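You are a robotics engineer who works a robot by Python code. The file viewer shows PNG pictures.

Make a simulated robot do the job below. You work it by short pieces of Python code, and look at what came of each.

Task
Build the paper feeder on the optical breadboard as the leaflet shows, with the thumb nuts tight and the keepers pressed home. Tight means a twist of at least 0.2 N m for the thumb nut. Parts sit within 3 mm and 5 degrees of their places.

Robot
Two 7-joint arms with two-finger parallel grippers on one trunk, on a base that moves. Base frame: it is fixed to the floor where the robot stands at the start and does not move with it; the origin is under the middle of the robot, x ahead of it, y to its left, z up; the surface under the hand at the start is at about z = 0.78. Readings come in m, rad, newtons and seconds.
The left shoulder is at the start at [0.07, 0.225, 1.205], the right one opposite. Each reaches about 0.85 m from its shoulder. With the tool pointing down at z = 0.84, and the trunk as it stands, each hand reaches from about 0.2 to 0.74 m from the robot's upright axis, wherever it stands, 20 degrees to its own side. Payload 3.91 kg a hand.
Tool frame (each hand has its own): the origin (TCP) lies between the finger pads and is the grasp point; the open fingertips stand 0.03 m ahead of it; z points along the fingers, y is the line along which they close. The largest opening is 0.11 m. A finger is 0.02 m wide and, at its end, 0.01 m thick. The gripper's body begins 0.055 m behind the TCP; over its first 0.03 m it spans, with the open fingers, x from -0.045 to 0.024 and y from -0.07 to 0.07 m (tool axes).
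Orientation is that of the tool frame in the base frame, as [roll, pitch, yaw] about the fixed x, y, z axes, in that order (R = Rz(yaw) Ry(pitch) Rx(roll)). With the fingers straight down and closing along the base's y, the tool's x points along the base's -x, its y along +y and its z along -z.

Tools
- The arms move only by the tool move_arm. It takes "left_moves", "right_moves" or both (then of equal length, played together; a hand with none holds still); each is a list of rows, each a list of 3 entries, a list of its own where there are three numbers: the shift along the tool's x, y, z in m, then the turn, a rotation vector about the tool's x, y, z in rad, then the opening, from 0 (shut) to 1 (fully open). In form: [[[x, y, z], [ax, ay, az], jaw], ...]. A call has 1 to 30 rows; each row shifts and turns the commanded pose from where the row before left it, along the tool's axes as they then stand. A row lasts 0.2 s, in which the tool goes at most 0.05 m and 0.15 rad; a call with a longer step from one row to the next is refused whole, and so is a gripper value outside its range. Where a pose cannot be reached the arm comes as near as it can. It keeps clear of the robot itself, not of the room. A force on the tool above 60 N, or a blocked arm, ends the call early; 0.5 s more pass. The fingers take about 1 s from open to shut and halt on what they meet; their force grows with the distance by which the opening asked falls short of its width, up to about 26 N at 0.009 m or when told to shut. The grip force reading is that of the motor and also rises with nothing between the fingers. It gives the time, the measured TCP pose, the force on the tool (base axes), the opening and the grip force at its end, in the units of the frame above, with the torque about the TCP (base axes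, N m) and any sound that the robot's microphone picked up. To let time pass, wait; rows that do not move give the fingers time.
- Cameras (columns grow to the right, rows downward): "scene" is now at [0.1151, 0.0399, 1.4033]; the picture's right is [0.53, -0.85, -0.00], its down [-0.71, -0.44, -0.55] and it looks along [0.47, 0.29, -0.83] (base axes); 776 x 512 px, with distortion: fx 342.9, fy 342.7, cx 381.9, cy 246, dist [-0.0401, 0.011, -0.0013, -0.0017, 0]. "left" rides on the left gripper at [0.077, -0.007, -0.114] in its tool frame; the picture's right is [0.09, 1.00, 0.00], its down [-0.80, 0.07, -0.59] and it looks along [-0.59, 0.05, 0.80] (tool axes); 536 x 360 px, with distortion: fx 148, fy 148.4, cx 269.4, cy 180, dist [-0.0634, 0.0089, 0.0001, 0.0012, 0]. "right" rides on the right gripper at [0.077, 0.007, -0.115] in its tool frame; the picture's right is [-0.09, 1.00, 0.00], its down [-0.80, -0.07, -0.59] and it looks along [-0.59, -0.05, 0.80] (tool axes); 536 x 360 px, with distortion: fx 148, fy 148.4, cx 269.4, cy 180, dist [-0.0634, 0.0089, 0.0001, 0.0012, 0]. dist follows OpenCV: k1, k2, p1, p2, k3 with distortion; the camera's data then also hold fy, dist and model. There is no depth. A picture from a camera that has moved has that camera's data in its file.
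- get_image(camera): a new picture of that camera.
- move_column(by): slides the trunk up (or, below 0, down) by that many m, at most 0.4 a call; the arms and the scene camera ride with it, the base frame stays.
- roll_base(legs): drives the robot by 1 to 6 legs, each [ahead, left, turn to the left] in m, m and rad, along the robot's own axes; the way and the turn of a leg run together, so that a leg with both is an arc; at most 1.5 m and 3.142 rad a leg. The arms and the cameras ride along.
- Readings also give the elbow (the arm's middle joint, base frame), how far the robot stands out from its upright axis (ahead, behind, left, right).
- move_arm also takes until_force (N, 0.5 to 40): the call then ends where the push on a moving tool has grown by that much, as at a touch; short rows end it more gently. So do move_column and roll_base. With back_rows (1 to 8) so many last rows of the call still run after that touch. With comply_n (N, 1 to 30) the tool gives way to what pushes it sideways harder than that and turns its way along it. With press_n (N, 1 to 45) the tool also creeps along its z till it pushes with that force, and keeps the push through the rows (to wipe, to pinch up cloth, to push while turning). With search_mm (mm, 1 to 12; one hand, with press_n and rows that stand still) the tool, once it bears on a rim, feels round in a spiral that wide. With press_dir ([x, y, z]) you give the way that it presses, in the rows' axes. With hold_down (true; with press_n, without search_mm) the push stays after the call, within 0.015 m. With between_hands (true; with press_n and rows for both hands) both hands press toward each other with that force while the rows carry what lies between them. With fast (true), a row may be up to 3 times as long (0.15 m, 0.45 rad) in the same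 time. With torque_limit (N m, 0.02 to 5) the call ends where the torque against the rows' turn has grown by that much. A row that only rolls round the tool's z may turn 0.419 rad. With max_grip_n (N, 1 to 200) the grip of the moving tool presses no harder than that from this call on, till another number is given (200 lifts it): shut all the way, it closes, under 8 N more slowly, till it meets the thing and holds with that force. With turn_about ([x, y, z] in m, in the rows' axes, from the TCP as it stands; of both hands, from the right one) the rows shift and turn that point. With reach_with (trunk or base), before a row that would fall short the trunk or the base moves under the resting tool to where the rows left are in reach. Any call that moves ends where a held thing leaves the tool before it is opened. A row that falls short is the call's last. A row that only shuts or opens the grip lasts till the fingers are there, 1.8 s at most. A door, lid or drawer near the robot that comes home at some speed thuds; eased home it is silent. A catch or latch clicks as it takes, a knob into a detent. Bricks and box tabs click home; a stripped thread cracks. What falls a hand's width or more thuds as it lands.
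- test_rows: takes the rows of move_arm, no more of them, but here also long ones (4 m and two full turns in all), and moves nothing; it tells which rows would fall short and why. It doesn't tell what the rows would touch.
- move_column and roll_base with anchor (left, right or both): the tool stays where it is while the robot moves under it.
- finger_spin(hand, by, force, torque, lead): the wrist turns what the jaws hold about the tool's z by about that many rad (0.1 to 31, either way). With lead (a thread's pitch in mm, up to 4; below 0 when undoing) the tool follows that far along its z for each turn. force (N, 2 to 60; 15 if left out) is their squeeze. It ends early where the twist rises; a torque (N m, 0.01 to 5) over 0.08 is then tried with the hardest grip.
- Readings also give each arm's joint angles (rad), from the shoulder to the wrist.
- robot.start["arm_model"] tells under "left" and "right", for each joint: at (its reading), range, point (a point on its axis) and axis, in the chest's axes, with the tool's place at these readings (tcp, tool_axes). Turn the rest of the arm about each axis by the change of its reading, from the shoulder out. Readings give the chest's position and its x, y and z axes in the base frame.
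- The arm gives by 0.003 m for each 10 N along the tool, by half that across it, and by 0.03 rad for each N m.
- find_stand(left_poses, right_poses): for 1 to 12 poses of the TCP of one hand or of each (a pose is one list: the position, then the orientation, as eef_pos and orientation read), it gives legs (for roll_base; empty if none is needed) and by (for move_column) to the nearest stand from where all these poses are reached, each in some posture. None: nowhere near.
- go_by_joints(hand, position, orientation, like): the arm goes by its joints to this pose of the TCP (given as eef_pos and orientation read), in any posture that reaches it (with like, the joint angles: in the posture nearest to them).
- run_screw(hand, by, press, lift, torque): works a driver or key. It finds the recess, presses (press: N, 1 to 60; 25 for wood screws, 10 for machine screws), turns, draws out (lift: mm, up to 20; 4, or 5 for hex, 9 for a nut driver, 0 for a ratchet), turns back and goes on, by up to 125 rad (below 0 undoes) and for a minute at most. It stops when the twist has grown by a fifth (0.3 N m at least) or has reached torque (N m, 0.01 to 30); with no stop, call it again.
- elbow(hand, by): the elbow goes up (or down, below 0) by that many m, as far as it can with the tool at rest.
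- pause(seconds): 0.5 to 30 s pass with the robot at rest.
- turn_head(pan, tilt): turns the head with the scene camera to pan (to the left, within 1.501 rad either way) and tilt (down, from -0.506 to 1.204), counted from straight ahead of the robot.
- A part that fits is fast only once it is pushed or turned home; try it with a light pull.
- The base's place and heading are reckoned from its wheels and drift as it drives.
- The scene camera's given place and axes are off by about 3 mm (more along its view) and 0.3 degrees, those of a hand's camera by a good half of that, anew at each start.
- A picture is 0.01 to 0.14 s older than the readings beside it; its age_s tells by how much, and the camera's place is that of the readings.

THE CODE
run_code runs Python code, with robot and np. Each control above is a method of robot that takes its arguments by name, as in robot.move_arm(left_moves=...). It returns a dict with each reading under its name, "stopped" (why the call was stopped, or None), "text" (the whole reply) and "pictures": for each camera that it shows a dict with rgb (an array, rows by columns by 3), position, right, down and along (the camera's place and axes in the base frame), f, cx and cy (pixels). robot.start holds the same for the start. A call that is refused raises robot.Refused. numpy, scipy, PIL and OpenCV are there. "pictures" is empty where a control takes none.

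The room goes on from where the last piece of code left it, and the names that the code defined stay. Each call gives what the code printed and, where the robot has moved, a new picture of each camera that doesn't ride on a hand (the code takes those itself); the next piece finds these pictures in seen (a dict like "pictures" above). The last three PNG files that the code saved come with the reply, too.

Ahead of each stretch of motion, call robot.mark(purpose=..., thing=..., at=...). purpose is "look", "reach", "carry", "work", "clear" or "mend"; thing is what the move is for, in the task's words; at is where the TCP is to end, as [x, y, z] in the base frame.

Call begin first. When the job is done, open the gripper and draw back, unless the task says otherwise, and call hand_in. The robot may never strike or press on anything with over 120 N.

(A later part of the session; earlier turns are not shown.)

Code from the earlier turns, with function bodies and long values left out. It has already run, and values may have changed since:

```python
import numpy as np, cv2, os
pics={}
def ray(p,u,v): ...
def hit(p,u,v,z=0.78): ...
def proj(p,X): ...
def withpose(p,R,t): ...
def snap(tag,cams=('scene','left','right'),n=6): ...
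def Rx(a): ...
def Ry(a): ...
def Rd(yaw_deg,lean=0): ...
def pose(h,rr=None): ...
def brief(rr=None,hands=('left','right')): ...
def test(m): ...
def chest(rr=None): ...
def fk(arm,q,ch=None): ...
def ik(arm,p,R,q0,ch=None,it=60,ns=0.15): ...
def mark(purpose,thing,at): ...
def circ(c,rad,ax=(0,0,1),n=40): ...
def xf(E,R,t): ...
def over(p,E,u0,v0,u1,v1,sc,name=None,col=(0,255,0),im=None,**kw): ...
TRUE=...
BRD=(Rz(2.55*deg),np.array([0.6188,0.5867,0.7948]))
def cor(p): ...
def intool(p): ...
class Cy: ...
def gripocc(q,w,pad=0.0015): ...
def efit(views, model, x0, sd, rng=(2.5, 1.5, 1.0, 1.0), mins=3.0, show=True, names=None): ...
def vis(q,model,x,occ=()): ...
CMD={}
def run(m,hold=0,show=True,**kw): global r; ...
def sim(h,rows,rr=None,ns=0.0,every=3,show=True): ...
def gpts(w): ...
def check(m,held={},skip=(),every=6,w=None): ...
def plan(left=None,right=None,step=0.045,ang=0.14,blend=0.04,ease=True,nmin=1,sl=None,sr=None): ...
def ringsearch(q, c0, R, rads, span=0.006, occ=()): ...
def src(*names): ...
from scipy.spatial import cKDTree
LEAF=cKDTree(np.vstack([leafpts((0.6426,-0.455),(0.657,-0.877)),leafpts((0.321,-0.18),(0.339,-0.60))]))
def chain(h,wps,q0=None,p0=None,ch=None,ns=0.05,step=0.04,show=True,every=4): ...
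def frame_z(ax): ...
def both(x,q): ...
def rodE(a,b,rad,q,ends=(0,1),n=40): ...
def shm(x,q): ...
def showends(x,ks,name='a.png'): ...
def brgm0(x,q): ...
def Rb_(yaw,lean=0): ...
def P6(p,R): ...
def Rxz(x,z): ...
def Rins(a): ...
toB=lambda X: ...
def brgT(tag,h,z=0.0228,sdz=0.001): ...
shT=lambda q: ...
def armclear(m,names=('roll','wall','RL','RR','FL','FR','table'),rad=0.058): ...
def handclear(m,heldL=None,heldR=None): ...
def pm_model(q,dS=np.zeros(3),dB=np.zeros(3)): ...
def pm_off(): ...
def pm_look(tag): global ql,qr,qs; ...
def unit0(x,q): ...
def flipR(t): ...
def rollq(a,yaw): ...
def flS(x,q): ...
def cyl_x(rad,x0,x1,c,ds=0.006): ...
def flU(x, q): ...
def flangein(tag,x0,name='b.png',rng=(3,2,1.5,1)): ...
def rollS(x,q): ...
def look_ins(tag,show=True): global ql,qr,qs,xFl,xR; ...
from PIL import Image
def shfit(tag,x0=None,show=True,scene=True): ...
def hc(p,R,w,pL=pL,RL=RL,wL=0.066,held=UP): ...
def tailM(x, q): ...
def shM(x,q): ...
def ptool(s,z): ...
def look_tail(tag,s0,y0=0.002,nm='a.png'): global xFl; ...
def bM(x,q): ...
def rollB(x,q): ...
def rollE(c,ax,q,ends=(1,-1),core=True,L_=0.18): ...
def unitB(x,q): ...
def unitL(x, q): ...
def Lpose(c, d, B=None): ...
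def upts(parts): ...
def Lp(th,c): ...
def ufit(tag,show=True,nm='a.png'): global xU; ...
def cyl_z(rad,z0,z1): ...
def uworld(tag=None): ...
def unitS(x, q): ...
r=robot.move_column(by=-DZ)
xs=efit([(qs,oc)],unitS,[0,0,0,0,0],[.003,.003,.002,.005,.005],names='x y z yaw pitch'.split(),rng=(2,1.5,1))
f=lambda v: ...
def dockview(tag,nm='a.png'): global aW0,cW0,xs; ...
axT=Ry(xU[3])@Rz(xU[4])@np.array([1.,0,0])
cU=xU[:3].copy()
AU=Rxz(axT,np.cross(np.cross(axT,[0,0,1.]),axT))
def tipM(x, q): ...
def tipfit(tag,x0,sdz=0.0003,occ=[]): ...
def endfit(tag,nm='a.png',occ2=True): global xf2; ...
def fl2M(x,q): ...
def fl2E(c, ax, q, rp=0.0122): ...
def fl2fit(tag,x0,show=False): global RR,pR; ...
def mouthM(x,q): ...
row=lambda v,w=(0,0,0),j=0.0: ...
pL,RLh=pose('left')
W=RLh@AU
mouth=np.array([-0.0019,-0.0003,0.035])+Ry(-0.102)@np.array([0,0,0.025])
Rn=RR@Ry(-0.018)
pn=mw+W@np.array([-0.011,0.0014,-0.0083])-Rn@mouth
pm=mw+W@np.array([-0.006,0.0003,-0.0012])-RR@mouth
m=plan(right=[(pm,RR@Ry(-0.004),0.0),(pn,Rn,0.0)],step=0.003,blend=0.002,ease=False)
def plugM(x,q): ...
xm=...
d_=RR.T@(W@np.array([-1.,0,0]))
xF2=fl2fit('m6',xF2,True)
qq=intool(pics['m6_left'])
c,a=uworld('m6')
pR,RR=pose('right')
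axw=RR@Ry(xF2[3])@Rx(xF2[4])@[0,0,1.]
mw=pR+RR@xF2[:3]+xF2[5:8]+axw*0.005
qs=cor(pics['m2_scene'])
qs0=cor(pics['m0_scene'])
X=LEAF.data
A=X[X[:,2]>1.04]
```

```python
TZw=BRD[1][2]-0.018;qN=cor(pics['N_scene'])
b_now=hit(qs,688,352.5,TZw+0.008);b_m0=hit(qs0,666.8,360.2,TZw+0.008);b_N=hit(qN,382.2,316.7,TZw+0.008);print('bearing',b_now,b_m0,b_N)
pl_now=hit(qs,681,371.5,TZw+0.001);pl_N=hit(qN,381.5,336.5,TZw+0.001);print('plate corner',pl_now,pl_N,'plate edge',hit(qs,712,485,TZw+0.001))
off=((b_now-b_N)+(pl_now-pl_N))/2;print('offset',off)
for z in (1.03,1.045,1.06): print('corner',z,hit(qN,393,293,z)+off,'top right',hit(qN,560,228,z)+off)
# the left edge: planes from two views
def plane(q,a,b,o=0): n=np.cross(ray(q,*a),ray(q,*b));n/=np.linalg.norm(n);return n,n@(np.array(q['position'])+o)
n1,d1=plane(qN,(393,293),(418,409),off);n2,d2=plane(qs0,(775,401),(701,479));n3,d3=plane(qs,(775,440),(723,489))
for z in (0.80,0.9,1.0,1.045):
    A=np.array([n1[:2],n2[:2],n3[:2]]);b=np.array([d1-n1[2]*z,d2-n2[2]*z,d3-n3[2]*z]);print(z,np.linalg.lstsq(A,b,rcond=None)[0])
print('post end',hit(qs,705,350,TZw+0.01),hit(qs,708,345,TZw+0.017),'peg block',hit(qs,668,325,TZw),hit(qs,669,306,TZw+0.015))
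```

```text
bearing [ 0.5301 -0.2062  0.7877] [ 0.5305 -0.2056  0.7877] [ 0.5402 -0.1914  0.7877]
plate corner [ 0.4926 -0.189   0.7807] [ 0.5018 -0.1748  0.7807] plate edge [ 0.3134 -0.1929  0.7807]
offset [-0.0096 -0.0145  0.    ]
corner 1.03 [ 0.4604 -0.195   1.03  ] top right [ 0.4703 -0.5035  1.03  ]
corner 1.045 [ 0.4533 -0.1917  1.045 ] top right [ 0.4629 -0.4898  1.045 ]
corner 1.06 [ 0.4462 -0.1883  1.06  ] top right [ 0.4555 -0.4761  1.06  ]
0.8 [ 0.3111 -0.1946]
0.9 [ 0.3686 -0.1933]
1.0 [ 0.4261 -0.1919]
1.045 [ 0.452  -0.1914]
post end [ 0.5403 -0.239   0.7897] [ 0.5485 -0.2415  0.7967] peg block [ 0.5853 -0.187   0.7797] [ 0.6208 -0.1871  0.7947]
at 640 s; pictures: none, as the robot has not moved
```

```python
P_=[[0.30+(0.453-0.30)*s+0.003+0.03*(-0.192-y)+dx,y,0.781+0.266*s] for s in np.linspace(0,1,40) for y in np.arange(-0.19,-0.56,-0.008) for dx in (-0.003,0.004)]
P_+=[[0.47-0.02*s-0.16*t*(1-s),-0.245,0.781+0.24*s] for s in np.linspace(0,1,20) for t in np.linspace(0,1,10)]
P_+=[[0.602,y,z] for y in np.arange(-0.204,-0.37,-0.04) for z in (0.80,0.82,0.845)]
LEAF=cKDTree(np.array(P_));bW=np.array([0.5303,-0.206,TZw+0.004])
def armd(q,ch=None,w=0.045):
    p,R,pts,axs=fk('right',q,ch or chest());o={}
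    for nm_,L,rad in(('upper',np.linspace(pts[2],pts[3],10),0.06),('fore',np.linspace(pts[3],pts[4],20),0.045),('wrist',np.vstack([np.linspace(pts[4],pts[5],6),np.linspace(pts[5],p-0.10*R[:,2],6)]),0.045)): o[nm_]=round((LEAF.query(L)[0].min()-rad)*1000)
    for part,X in gpts(w).items(): o[part]=round(LEAF.query(X@R.T+p)[0].min()*1000)
    return o
pR,RR=pose('right')
for psi in (-90,-115,-135):
  for al in (0,10,20):
    Rk=Rd(psi,al);pk=bW-Rk@[0.003,0,0.025]
    wp=[(pR-RR[:,2]*0.05,RR,0.3),(np.array([0.60,0.0,0.92]),Rxz([0,0.75,0.65],[0,0.65,-0.75]),0.4),(pk-Rk[:,2]*0.07,Rk,0.4),(pk,Rk,0.4)]
    q,wst=chain('right',wp,ns=0.0,show=False);print(psi,al,np.round(Rk[:,2],2),np.round(q,2),np.round(wst,3),np.round(fk('right',q,chest())[2][3],2),armd(q))
```

```text
-90 0 [ 0.  0. -1.] [ 1.82  1.21 -2.57  1.4  -0.83  0.2  -2.92] [0. 0.] [ 0.31 -0.18  1.26] {'upper': 195, 'fore': 18, 'wrist': 23, 'body': 16, 'cam': 90, 'fing': 33}
-90 10 [ 0.   -0.17 -0.98] [ 1.82  1.18 -2.57  1.49 -0.87 -0.02 -2.83] [0. 0.] [ 0.32 -0.18  1.26] {'upper': 192, 'fore': 25, 'wrist': 30, 'body': 24, 'cam': 103, 'fing': 33}
-90 20 [ 0.   -0.34 -0.94] [ 1.79  1.1  -2.57  1.55 -0.92 -0.21 -2.7 ] [0. 0.] [ 0.34 -0.17  1.26] {'upper': 183, 'fore': 42, 'wrist': 53, 'body': 26, 'cam': 115, 'fing': 33}
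-115 0 [ 0.  0. -1.] [ 1.82  1.21 -2.57  1.4  -0.83  0.2  -2.49] [0. 0.] [ 0.31 -0.18  1.26] {'upper': 195, 'fore': 17, 'wrist': 22, 'body': 23, 'cam': 85, 'fing': 36}
-115 10 [-0.07 -0.16 -0.98] [ 1.8   1.11 -2.56  1.42 -0.92  0.08 -2.38] [0. 0.] [ 0.34 -0.17  1.26] {'upper': 184, 'fore': 37, 'wrist': 45, 'body': 16, 'cam': 86, 'fing': 29}
-115 20 [-0.14 -0.31 -0.94] [ 1.74  0.97 -2.57  1.41 -1.01 -0.   -2.26] [0. 0.] [ 0.37 -0.15  1.26] {'upper': 171, 'fore': 62, 'wrist': 41, 'body': 13, 'cam': 90, 'fing': 26}
-135 0 [ 0.  0. -1.] [ 1.82  1.22 -2.57  1.41 -0.83  0.19 -2.14] [0. 0.] [ 0.31 -0.18  1.26] {'upper': 196, 'fore': 17, 'wrist': 21, 'body': 28, 'cam': 74, 'fing': 43}
-135 10 [-0.12 -0.12 -0.98] [ 1.77  1.06 -2.56  1.36 -0.94  0.17 -2.05] [0. 0.] [ 0.35 -0.16  1.26] {'upper': 178, 'fore': 42, 'wrist': 41, 'body': 22, 'cam': 69, 'fing': 35}
-135 20 [-0.24 -0.24 -0.94] [ 1.7   0.9  -2.57  1.28 -1.05  0.18 -1.97] [0. 0.] [ 0.39 -0.14  1.25] {'upper': 163, 'fore': 70, 'wrist': 31, 'body': 9, 'cam': 69, 'fing': 24}
at 640 s; pictures: none, as the robot has not moved
```

```python
CMD['right']=pose('right');pR,RR=CMD['right']
Rk=Rd(-100,12);pk=np.array([0.5303,-0.206,TZw+0.004])-Rk@[0.003,0,0.0278];print(pk[2]-TZw)
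pa=pk+np.array([0.004,0.075,0.06])
wp=[(pR-RR[:,2]*0.045,RR,0.3),(np.array([0.62,0.05,0.925]),Rxz([0,0.6,0.8],[0,0.8,-0.6]),0.38),(pa,Rk,0.38)]
m=plan(right=wp,step=0.035,blend=0.025);m={'right_moves':[row([0,0,0],j=0.3)]+[[a[0],a[1],max(a[2],0.3)] for a in m['right_moves']]}
UP3=upts([(0.033,-0.09,0.09),(0.04,-0.096,-0.09),(0.04,0.09,0.095),(0.03,0.094,0.095),(0.0085,0.095,0.108),(0.013,-0.118,-0.097),(0.005,0.108,0.12)])
check(m,every=3);handclear(m,heldL=UP3);armclear(m,names=('wall','beam','pegs','table'),rad=0.05)
for q,_ in sim('right',m['right_moves'],show=False)[::3]: print(armd(q))
```

```text
0.03181623837285308
17 rows: every row is in reach
 clearance right {}
   2 [0.67  0.156 0.895] [ 0.97  0.73 -1.6   0.95 -0.05  1.36 -2.24] e 0.000 elbow [ 0.39 -0.09  1.11]
   5 [0.636 0.086 0.916] [ 1.43  1.03 -2.05  1.35 -0.27  1.07 -2.36] e 0.000 elbow [ 0.36 -0.15  1.21]
   8 [0.603 0.02  0.919] [ 1.84  1.14 -2.35  1.55 -0.65  0.78 -2.53] e 0.000 elbow [ 0.33 -0.17  1.27]
   11 [ 0.573 -0.043  0.9  ] [ 2.01  1.18 -2.47  1.66 -0.9   0.43 -2.56] e 0.000 elbow [ 0.31 -0.18  1.29]
   14 [ 0.543 -0.105  0.881] [ 2.07  1.15 -2.57  1.74 -1.05  0.07 -2.48] e 0.000 elbow [ 0.32 -0.18  1.29]
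   16 [ 0.531 -0.13   0.873] [ 2.03  1.13 -2.57  1.75 -1.11 -0.07 -2.42] e 0.000 elbow [ 0.32 -0.17  1.29]
 hands {'Lheld-Rfing': (5, 0)}
 arm right {'beam': (0.035, 1), 'table': (0.057, 1)}
{'upper': 80, 'fore': 88, 'wrist': 174, 'body': 196, 'cam': 269, 'fing': 345}
{'upper': 81, 'fore': 50, 'wrist': 136, 'body': 129, 'cam': 219, 'fing': 272}
{'upper': 160, 'fore': 73, 'wrist': 108, 'body': 135, 'cam': 202, 'fing': 228}
{'upper': 203, 'fore': 102, 'wrist': 107, 'body': 105, 'cam': 172, 'fing': 187}
{'upper': 219, 'fore': 113, 'wrist': 92, 'body': 91, 'cam': 155, 'fing': 134}
{'upper': 219, 'fore': 110, 'wrist': 78, 'body': 77, 'cam': 145, 'fing': 73}
at 640 s; pictures: scene
```

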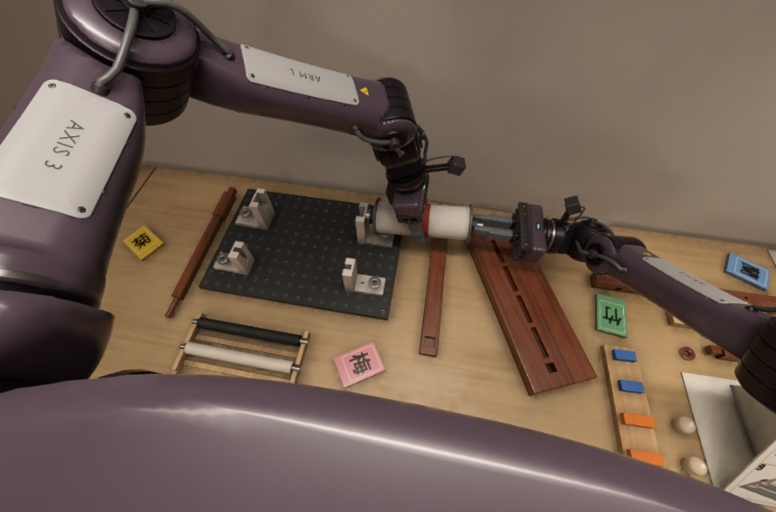

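```python
def swivel(p,R,q,ch=None,n=14,h='right'):
    ch=ch or chest();out=[]
    for sg in (1,-1):
        qq_=np.array(q,float);prev=None
        for i in range(n):
            pp,RR_2,pts,axs=fk(h,qq_,ch);J=np.vstack([np.cross(axs,pp-pts).T,0.3*axs.T]);nv=np.linalg.svd(J)[2][-1]
            nv*=np.sign(nv[2])*sg if prev is None else np.sign(nv@prev);prev=nv
            qq_,e,mg,el=ik(h,p,R,qq_+0.15*nv,ch,it=10,ns=0)
            if e>0.002 or mg<=0: break
            out.append(qq_.copy())
    return sorted(out,key=lambda q:q[2])
S_=sim('right',m['right_moves'],show=False)
for i in (4,5,6,8,11,16):
    q,(p,R,_,_)=S_[i];print(i,round(q[2],2),[(round(float(a[2]),2),min(armd(a)['fore'],armd(a)['upper'],armd(a)['wrist'])) for a in swivel(p,R,q)[::2]])
q=ik('right',pk,Rk,S_[-1][0],ns=0)[0];print('pick',[(round(float(a[2]),2),round(float(a[6]),2),min(armd(a)['fore'],armd(a)['wrist'])) for a in swivel(pk,Rk,q)[::2]])
```

```text
4 -1.9 [(-2.53, 51), (-2.43, 48), (-2.33, 47), (-2.22, 47), (-2.1, 48), (-1.97, 48), (-1.76, 49), (-1.62, 49), (-1.49, 49), (-1.35, 50)]
5 -2.05 [(-2.55, 55), (-2.43, 56), (-2.28, 57), (-2.13, 58), (-1.88, 58), (-1.71, 56), (-1.54, 53), (-1.37, 50), (-1.19, 45)]
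6 -2.18 [(-2.52, 72), (-2.36, 73), (-2.09, 73), (-1.9, 71), (-1.7, 67), (-1.51, 62), (-1.3, 56), (-1.1, 49)]
8 -2.35 [(-2.54, 97), (-2.24, 94), (-2.03, 91), (-1.81, 86), (-1.59, 81), (-1.37, 75), (-1.15, 67), (-0.93, 59)]
11 -2.47 [(-2.36, 97), (-2.14, 97), (-1.92, 97), (-1.69, 96), (-1.47, 91), (-1.24, 85), (-1.02, 78)]
16 -2.57 [(-2.46, 76), (-2.24, 76), (-2.01, 76), (-1.79, 76), (-1.56, 76), (-1.33, 76)]
pick [(-2.46, -2.66, 33), (-2.23, -2.72, 29), (-2.0, -2.76, 24), (-1.77, -2.8, 20), (-1.54, -2.84, 16), (-1.31, -2.88, 12), (-1.08, -2.91, 7)]
at 640 s; pictures: none, as the robot has not moved
```

```python
mark('clear','flange 2',pR-RR[:,2]*0.045)
run({'right_moves':m['right_moves'][:4]},show=False)
mark('reach','bearing 2',pk)
run({'right_moves':m['right_moves'][4:]},hold=0);brief(hands=('left',));print(armd(np.array(r['right_joint angles'])),r['right_elbow'])
snap('n5a');ufit('n5a',False)
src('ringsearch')
Image.fromarray(pics['n5a_right']['rgb']).resize((1340,900),Image.LANCZOS).save('a.png')
Image.fromarray(pics['n5a_left']['rgb'][0:90,205:355]).resize((1350,810),Image.LANCZOS).save('b.png')
```

```text
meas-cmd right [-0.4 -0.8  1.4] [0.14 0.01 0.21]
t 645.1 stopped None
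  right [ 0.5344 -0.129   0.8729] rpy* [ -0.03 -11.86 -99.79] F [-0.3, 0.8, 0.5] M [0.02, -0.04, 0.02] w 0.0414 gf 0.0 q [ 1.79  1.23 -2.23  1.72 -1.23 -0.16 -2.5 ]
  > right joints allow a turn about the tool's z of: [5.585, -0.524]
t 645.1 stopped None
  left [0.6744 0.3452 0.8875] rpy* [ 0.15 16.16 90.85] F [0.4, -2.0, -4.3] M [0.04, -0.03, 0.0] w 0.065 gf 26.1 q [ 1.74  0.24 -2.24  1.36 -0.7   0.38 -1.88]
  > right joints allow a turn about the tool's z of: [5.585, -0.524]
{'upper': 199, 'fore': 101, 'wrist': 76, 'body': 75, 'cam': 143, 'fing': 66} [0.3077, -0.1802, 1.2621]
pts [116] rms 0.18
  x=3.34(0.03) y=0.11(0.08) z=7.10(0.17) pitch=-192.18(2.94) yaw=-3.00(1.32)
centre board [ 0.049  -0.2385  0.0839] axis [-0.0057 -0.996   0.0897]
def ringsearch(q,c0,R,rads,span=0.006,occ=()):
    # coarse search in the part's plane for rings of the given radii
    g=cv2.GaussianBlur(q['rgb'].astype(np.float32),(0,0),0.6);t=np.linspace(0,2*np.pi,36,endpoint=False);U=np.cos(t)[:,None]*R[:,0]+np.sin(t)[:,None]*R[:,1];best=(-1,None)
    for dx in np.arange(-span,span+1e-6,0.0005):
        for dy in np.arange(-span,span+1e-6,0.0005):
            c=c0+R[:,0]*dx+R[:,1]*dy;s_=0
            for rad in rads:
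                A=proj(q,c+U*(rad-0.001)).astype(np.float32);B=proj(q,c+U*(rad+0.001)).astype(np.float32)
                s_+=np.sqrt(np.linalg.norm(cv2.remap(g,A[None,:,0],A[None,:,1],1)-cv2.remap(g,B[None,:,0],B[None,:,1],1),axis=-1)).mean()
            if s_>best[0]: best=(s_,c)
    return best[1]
at 645 s; pictures: scene, a.png, b.png
```

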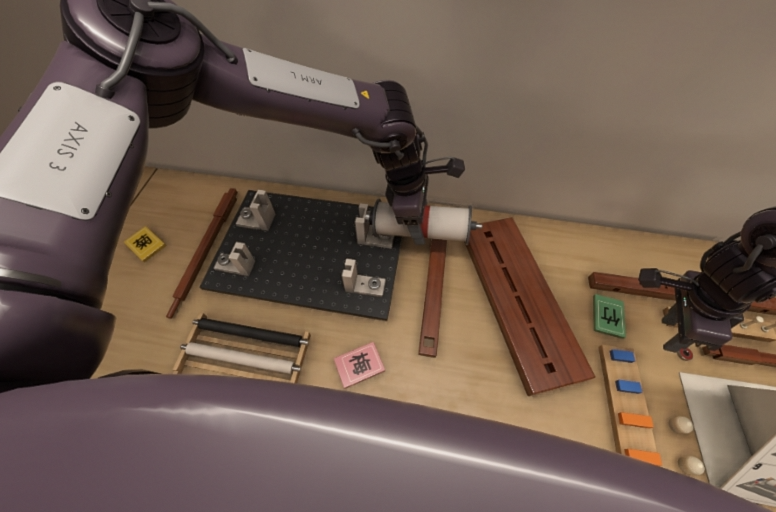

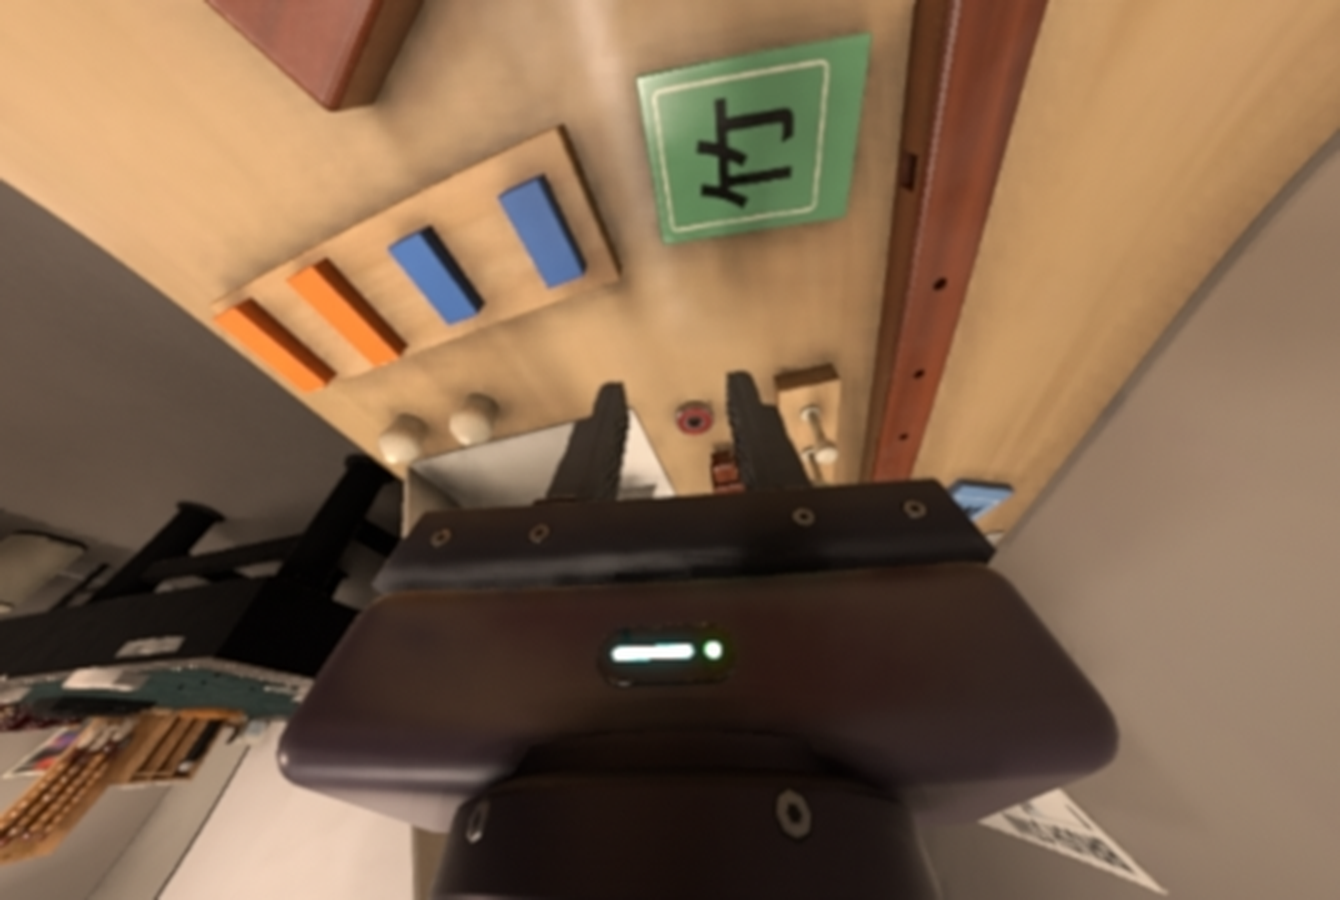

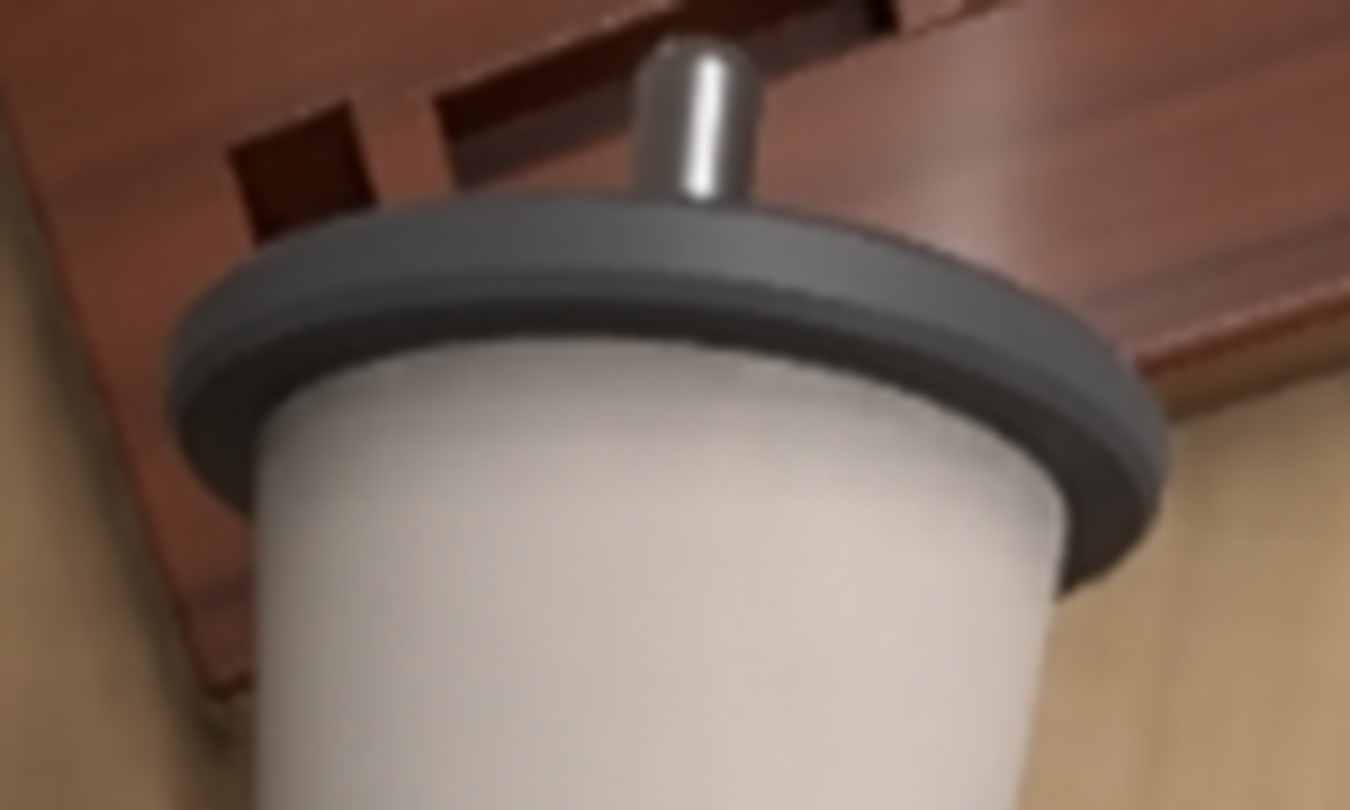

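```python
def brgfit(tag,c0,ax,sd=(.003,.003,.001),nm='a.png',span=0.004,search=True):
    qq=intool(pics[tag+'_right']);oc=gripocc(qq,pics[tag+'_right']['read']['right_grip_width'],0.0005);F=frame_z(ax)
    if search: c0=ringsearch(qq,np.array(c0),F,(0.011,0.0073),span=span)
    M=lambda x,q:(circ(c0+F@x,0.011,ax,n=49)+circ(c0+F@x,0.00727,ax,n=37)+circ(c0+F@x,0.0128,ax,n=49),[])
    x=efit([(qq,oc)],M,[0,0,0],sd,names='a b n'.split(),rng=(1.2,1,1));c=c0+F@x;u,v=proj(qq,c)[0]
    over(qq,vis(qq,M,x,oc),u-30,v-25,u+30,v+25,16,gamma=0.7,name=nm);return c
pR,RR=pose('right');c0=RR.T@(np.array([0.5303,-0.206,TZw+0.008])-pR)
c=brgfit('n5a',c0,RR.T@[0,0,1.],span=0.006);print(c0,c,'world',pR+RR@c,TZw+0.008)
```

```text
pts [49] rms 0.26
  a=0.24(0.25) b=0.95(0.96) n=-0.02(0.92)
[-0.0574  0.0091  0.0991] [-0.0613  0.0034  0.1   ] world [ 0.524  -0.2089  0.7877] 0.7876785760287452
at 645 s; pictures: a.png
```

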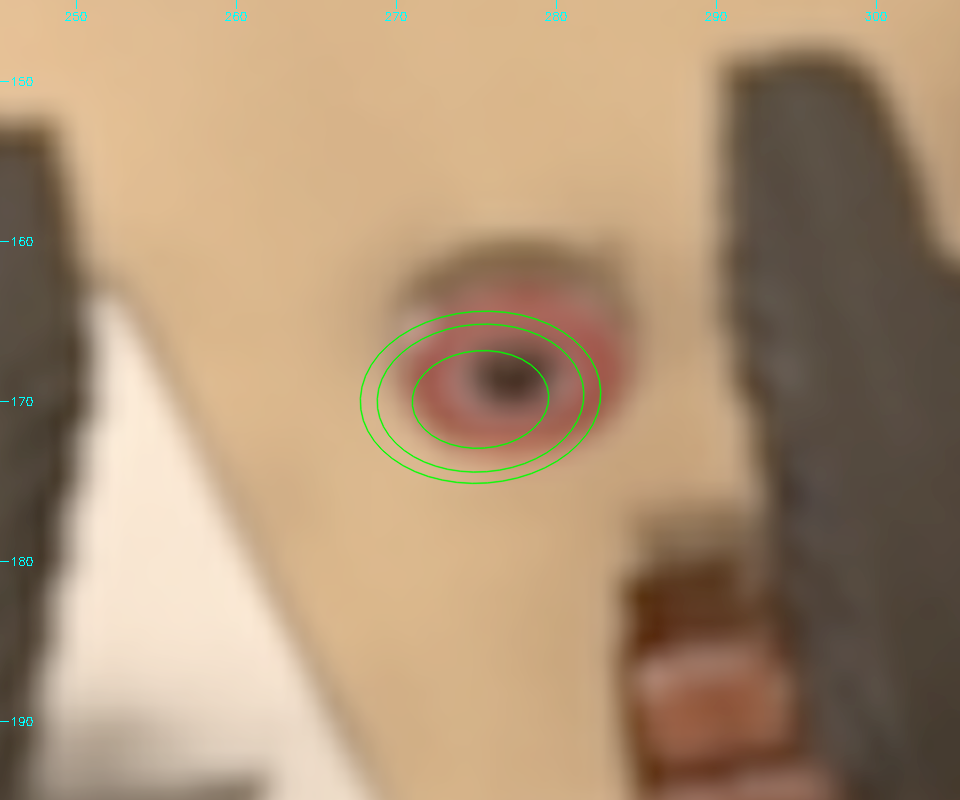

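```python
qq=intool(pics['n5a_right']);qw=withpose(pics['n5a_right'],RR@TRUE['right'][0],pR+RR@TRUE['right'][1])
bW=hit(qw,277.4,168.0,TZw+0.008);print(bW)
pc,Rc=CMD['right'];pk=bW-[0,0,0.004]-Rk@[0.003,0,0.0278]+(pc-pR)*[1,1,0]
m=plan(right=[(pk+[0,0.02,0.03],Rk,0.36),(pk+[0,0,0.014],Rk,0.36)],step=0.025,blend=0.015);test(m)
for q,_ in sim('right',m['right_moves'],show=False)[1::2]: print(armd(q))
run(m,hold=1);print(armd(np.array(r['right_joint angles'])))
snap('n5b',cams=('right','scene'));pR,RR=pose('right')
c=brgfit('n5b',RR.T@(bW-pR),RR.T@[0,0,1.],sd=(.002,.002,.002),span=0.003);print(c,'world',pR+RR@c)
```

```text
[ 0.5285 -0.2056  0.7877]
5 rows: every row is in reach
{'upper': 198, 'fore': 75, 'wrist': 56, 'body': 55, 'cam': 121, 'fing': 46}
{'upper': 194, 'fore': 44, 'wrist': 37, 'body': 37, 'cam': 104, 'fing': 36}
  meas-cmd right [ 2.4 -1.1  3.8] [0.08 0.3  0.32]
t 646.8 stopped None
  right [ 0.5318 -0.2031  0.8293] rpy* [ -0.32 -11.97 -99.61] F [0.3, 0.1, 0.6] M [0.02, -0.01, -0.01] w 0.0397 gf 0.0 q [ 1.7   1.27 -2.26  1.51 -1.1  -0.12 -2.73]
  > right joints allow a turn about the tool's z of: [5.76, -0.349]
{'upper': 187, 'fore': 37, 'wrist': 36, 'body': 35, 'cam': 102, 'fing': 34}
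pts [97] rms 0.3
  a=0.08(0.11) b=-1.45(0.54) n=1.96(0.72)
[ 0.0048 -0.0007  0.0395] world [ 0.5303 -0.2064  0.7896]
at 647 s; pictures: scene, a.png
```

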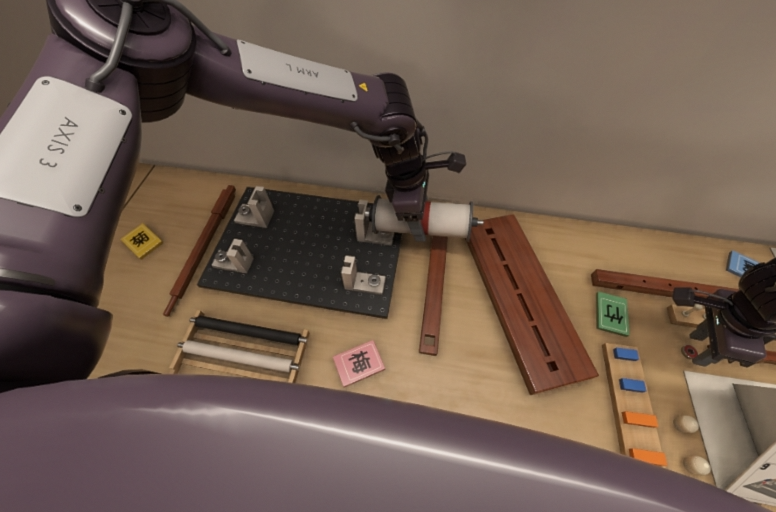

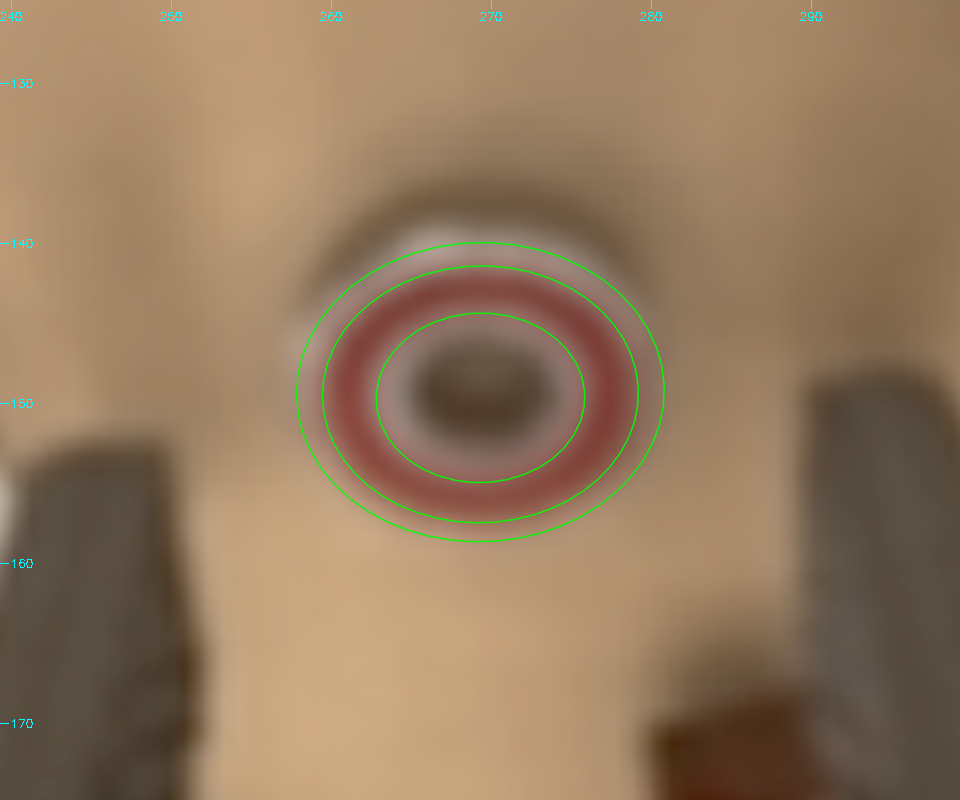

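```python
dn=RR.T@np.array([0,0,-1.])
rows=[row(dn*0.005+[-0.0003,-0.00035,0],j=0.34)]*2+[row(dn*0.003,j=0.34)]+[row(dn*0.001,j=0.34)]*6+[row(-dn*0.0008,j=0.34)]
run({'right_moves':rows},until_force=3,back_rows=1);print(armd(np.array(r['right_joint angles'])),r['right_eef_pos'][2]-TZw)
snap('n5c',cams=('right',));pR,RR=pose('right')
c=brgfit('n5c',[0.002,0,0.0235],RR.T@[0,0,1.],sd=(.002,.002,.002),span=0.002);print(c)
```

```text
meas-cmd right [ 2.3 -1.1  4.5] [-0.13  0.11  0.31]
t 649.5 stopped None
  right [ 0.531  -0.2035  0.8119] rpy* [ -0.09 -12.15 -99.67] F [-0.2, 0.6, 0.1] M [0.03, 0.04, 0.01] w 0.0375 gf 0.0 q [ 1.67  1.25 -2.26  1.49 -1.07 -0.12 -2.72]
  > right joints allow a turn about the tool's z of: [5.76, -0.349]
  > a touch in row 9; it went on from row 10
{'upper': 178, 'fore': 25, 'wrist': 36, 'body': 27, 'cam': 104, 'fing': 35} 0.032221423971254715
pts [91] rms 0.23
  a=-0.06(0.09) b=-0.66(0.51) n=1.36(0.59)
[ 0.0024 -0.0004  0.022 ]
at 650 s; pictures: scene, a.png
```

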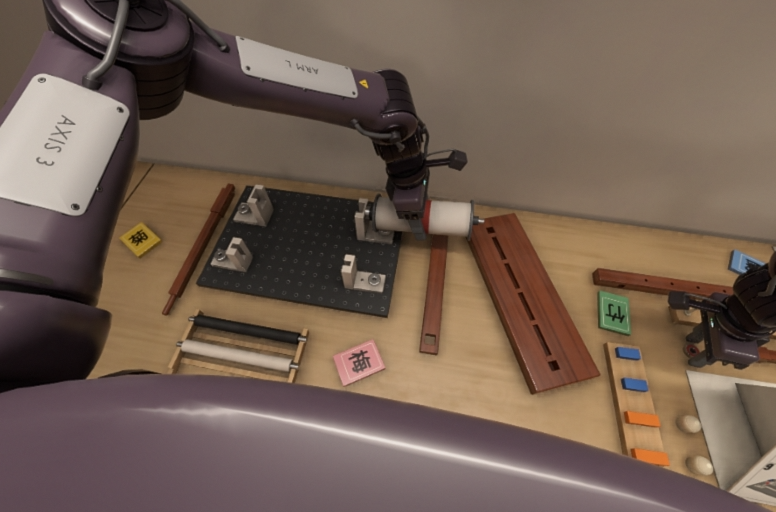

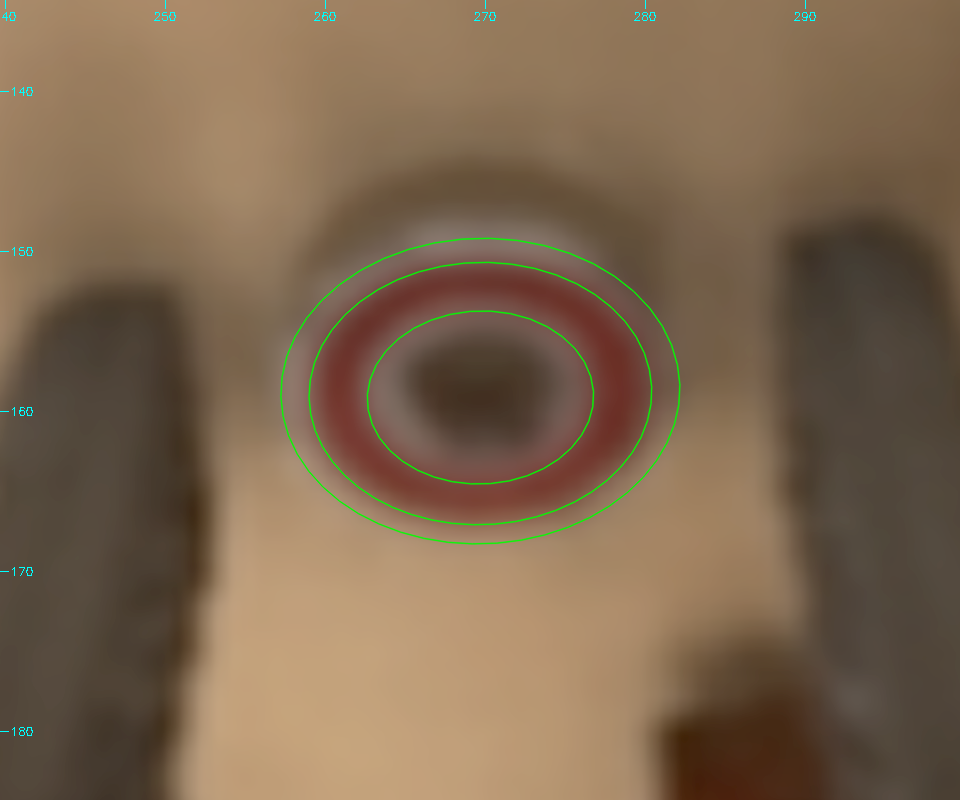

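```python
run({'right_moves':[row([0,-0.0003,0],j=0.3),row([0,0,0],j=0.0)]},hold=1)
snap('n5d',cams=('right',));pR,RR=pose('right');bx=RR.T@[0,0,-1.]
cb2=brgfit('n5d',[0.0024,0,0.022],-bx,sd=(.002,.002,.002),span=0.002);print(cb2,bx)
CMD['right']=(pR,RR)
cW,aW=uworld('n5a');tipW=cW+aW*0.120
def Bpose(face,ax_w):   # right pose putting the bearing's front face at 'face', its axis along ax_w, camera up
    A=Rxz([1,0,0],bx);Wm=Rxz([0,0,1.],ax_w);R=Wm@A.T;return face-R@(cb2+bx*0.0095),R
pS,RS=Bpose(tipW+aW*0.028,-aW)
wp=[(pR+[0,0.004,0.025],RR,0.0),(np.array([0.535,-0.12,0.875]),RR,0.0),(np.array([0.62,0.05,0.925]),Rxz([0,0.7,0.7],[0,0.7,-0.7]),0.0),(pS+aW*0.02+[0,0,0.003],RS,0.0),(pS,RS,0.0)]
m=plan(right=wp,step=0.035,blend=0.025)
check(m,every=3);handclear(m,heldL=UP3);armclear(m,names=('wall','beam','pegs','table'),rad=0.05)
for q,_ in sim('right',m['right_moves'],show=False)[::2]: print(armd(q,w=0.026))
```

```text
meas-cmd right [ 2.2 -1.3  5.8] [-0.4   0.22  0.35]
t 650.9 stopped None
  right [ 0.5306 -0.2037  0.8132] rpy* [ -0.15 -12.43 -99.61] F [0.3, 0.3, 0.4] M [0.01, -0.03, -0.02] w 0.0246 gf 25.9 q [ 1.67  1.25 -2.26  1.49 -1.07 -0.13 -2.72]
  > right joints allow a turn about the tool's z of: [5.76, -0.349]
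pts [99] rms 0.26
  a=0.01(0.09) b=-0.43(0.50) n=0.73(0.58)
[ 0.0036 -0.      0.021 ] [0.2153 0.0025 0.9765]
16 rows: every row is in reach
 clearance right {'fing-table': (10, 0)}
   2 [ 0.53  -0.146  0.866] [ 1.78  1.26 -2.19  1.7  -1.27 -0.17 -2.54] e 0.000 elbow [ 0.3  -0.19  1.24]
   5 [ 0.558 -0.069  0.892] [ 1.79  1.24 -2.1   1.72 -1.2   0.12 -2.57] e 0.000 elbow [ 0.3  -0.19  1.25]
   8 [ 0.592 -0.001  0.912] [ 1.72  1.2  -2.03  1.62 -1.02  0.49 -2.63] e 0.000 elbow [ 0.32 -0.18  1.24]
   11 [0.631 0.07  0.921] [ 1.52  1.08 -1.93  1.45 -0.72  0.85 -2.57] e 0.000 elbow [ 0.35 -0.16  1.22]
   14 [0.674 0.145 0.903] [ 1.21  0.84 -1.73  1.16 -0.41  1.1  -2.43] e 0.000 elbow [ 0.39 -0.12  1.15]
   15 [0.674 0.159 0.9  ] [ 1.2   0.83 -1.72  1.17 -0.4   1.08 -2.42] e 0.000 elbow [ 0.39 -0.12  1.15]
 hands {'Lheld-Rfing': (28, 15)}
 arm right {}
{'upper': 186, 'fore': 39, 'wrist': 36, 'body': 35, 'cam': 103, 'fing': 45}
{'upper': 189, 'fore': 84, 'wrist': 67, 'body': 66, 'cam': 133, 'fing': 65}
{'upper': 190, 'fore': 108, 'wrist': 91, 'body': 90, 'cam': 157, 'fing': 105}
{'upper': 187, 'fore': 111, 'wrist': 106, 'body': 105, 'cam': 170, 'fing': 154}
{'upper': 178, 'fore': 107, 'wrist': 121, 'body': 119, 'cam': 184, 'fing': 195}
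{'upper': 160, 'fore': 97, 'wrist': 134, 'body': 133, 'cam': 204, 'fing': 228}
{'upper': 119, 'fore': 74, 'wrist': 145, 'body': 170, 'cam': 242, 'fing': 254}
{'upper': 82, 'fore': 67, 'wrist': 173, 'body': 163, 'cam': 254, 'fing': 291}
at 651 s; pictures: scene, a.png
```

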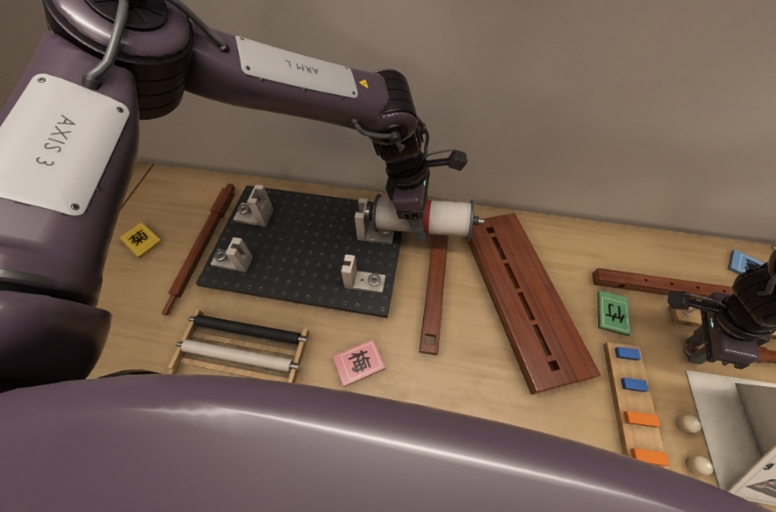

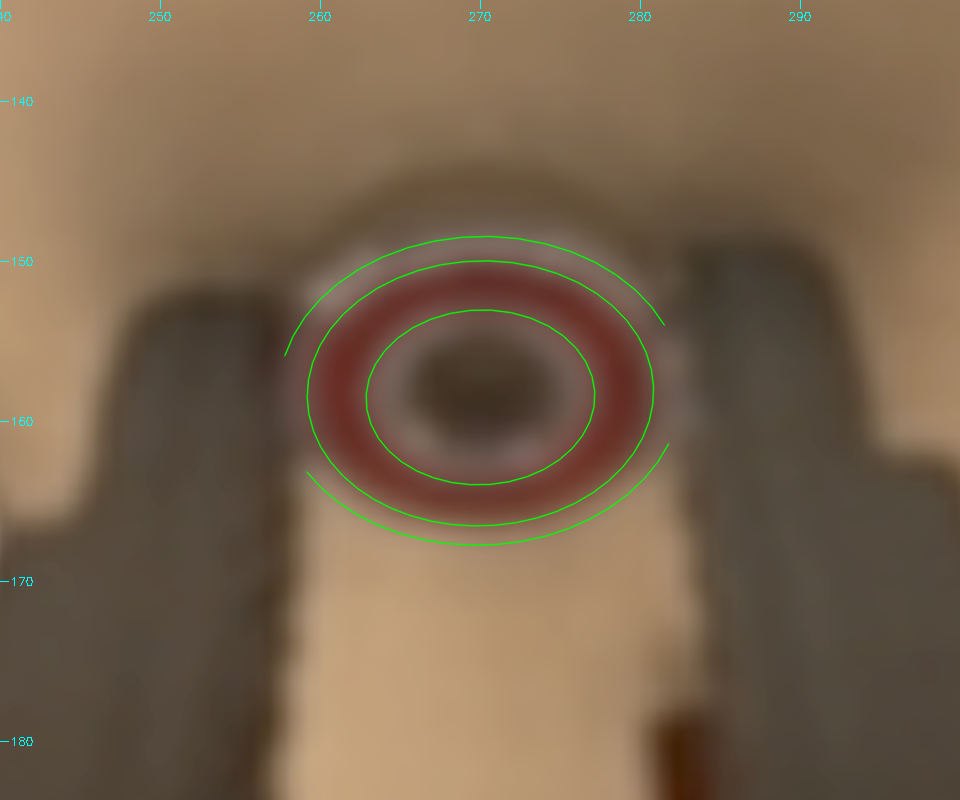

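```python
cb2=np.array([0.0021,0.0,0.0240])
def Bpose(face,ax_w):
    A=Rxz([1,0,0],bx);Wm=Rxz([0,0,1.],ax_w);R=Wm@A.T;return face-R@(cb2+bx*0.008),R
pS,RS=Bpose(tipW+aW*0.028,-aW)
wp=[(pR+[0,0.004,0.025],RR,0.0),(np.array([0.535,-0.12,0.875]),RR,0.0),(np.array([0.62,0.05,0.925]),Rxz([0,0.7,0.7],[0,0.7,-0.7]),0.0),(pS+aW*0.02+[0,0,0.003],RS,0.0),(pS,RS,0.0)]
m=plan(right=wp,step=0.033,blend=0.025)
mark('carry','bearing 2 onto the shaft',pS-aW*0.04)
run(m,hold=1);brief(hands=('left',))
snap('o0');ufit('o0',False)
qq=intool(pics['o0_right']);over(qq,circ(cb2,0.011,bx)+circ(cb2,0.0128,bx),230,95,310,180,12,gamma=0.6,name='a.png')
qs=cor(pics['o0_scene']);pR,RR=pose('right')
over(qs,xf(circ(cb2,0.013,bx)+circ(cb2+bx*0.008,0.013,bx),RR,pR),460,195,535,250,20,gamma=0.7,name='b.png')
```

```text
meas-cmd right [ 2.  -0.1  4.6] [ 0.41 -0.32  0.03]
t 654.5 stopped None
  right [0.6795 0.1611 0.9054] rpy* [  0.95  72.82 -87.93] F [0.1, -0.4, -0.3] M [-0.02, 0.02, -0.01] w 0.0246 gf 25.5 q [ 1.2   0.83 -1.7   1.17 -0.42  1.08 -2.44]
  > right joints allow a turn about the tool's z of: [6.283, -1.745]
t 654.5 stopped None
  left [0.6742 0.3449 0.8875] rpy* [ 0.03 16.21 90.91] F [0.6, -0.5, -4.0] M [0.04, -0.01, 0.0] w 0.065 gf 25.8 q [ 1.77  0.25 -2.22  1.39 -0.72  0.38 -1.87]
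  > right joints allow a turn about the tool's z of: [6.283, -1.745]
pts [117] rms 0.19
  x=3.34(0.03) y=0.12(0.08) z=7.09(0.17) pitch=-192.08(2.93) yaw=-3.62(1.34)
centre board [ 0.0487 -0.2388  0.0839] axis [-0.0037 -0.9959  0.0908]
at 655 s; pictures: scene, a.png, b.png
```

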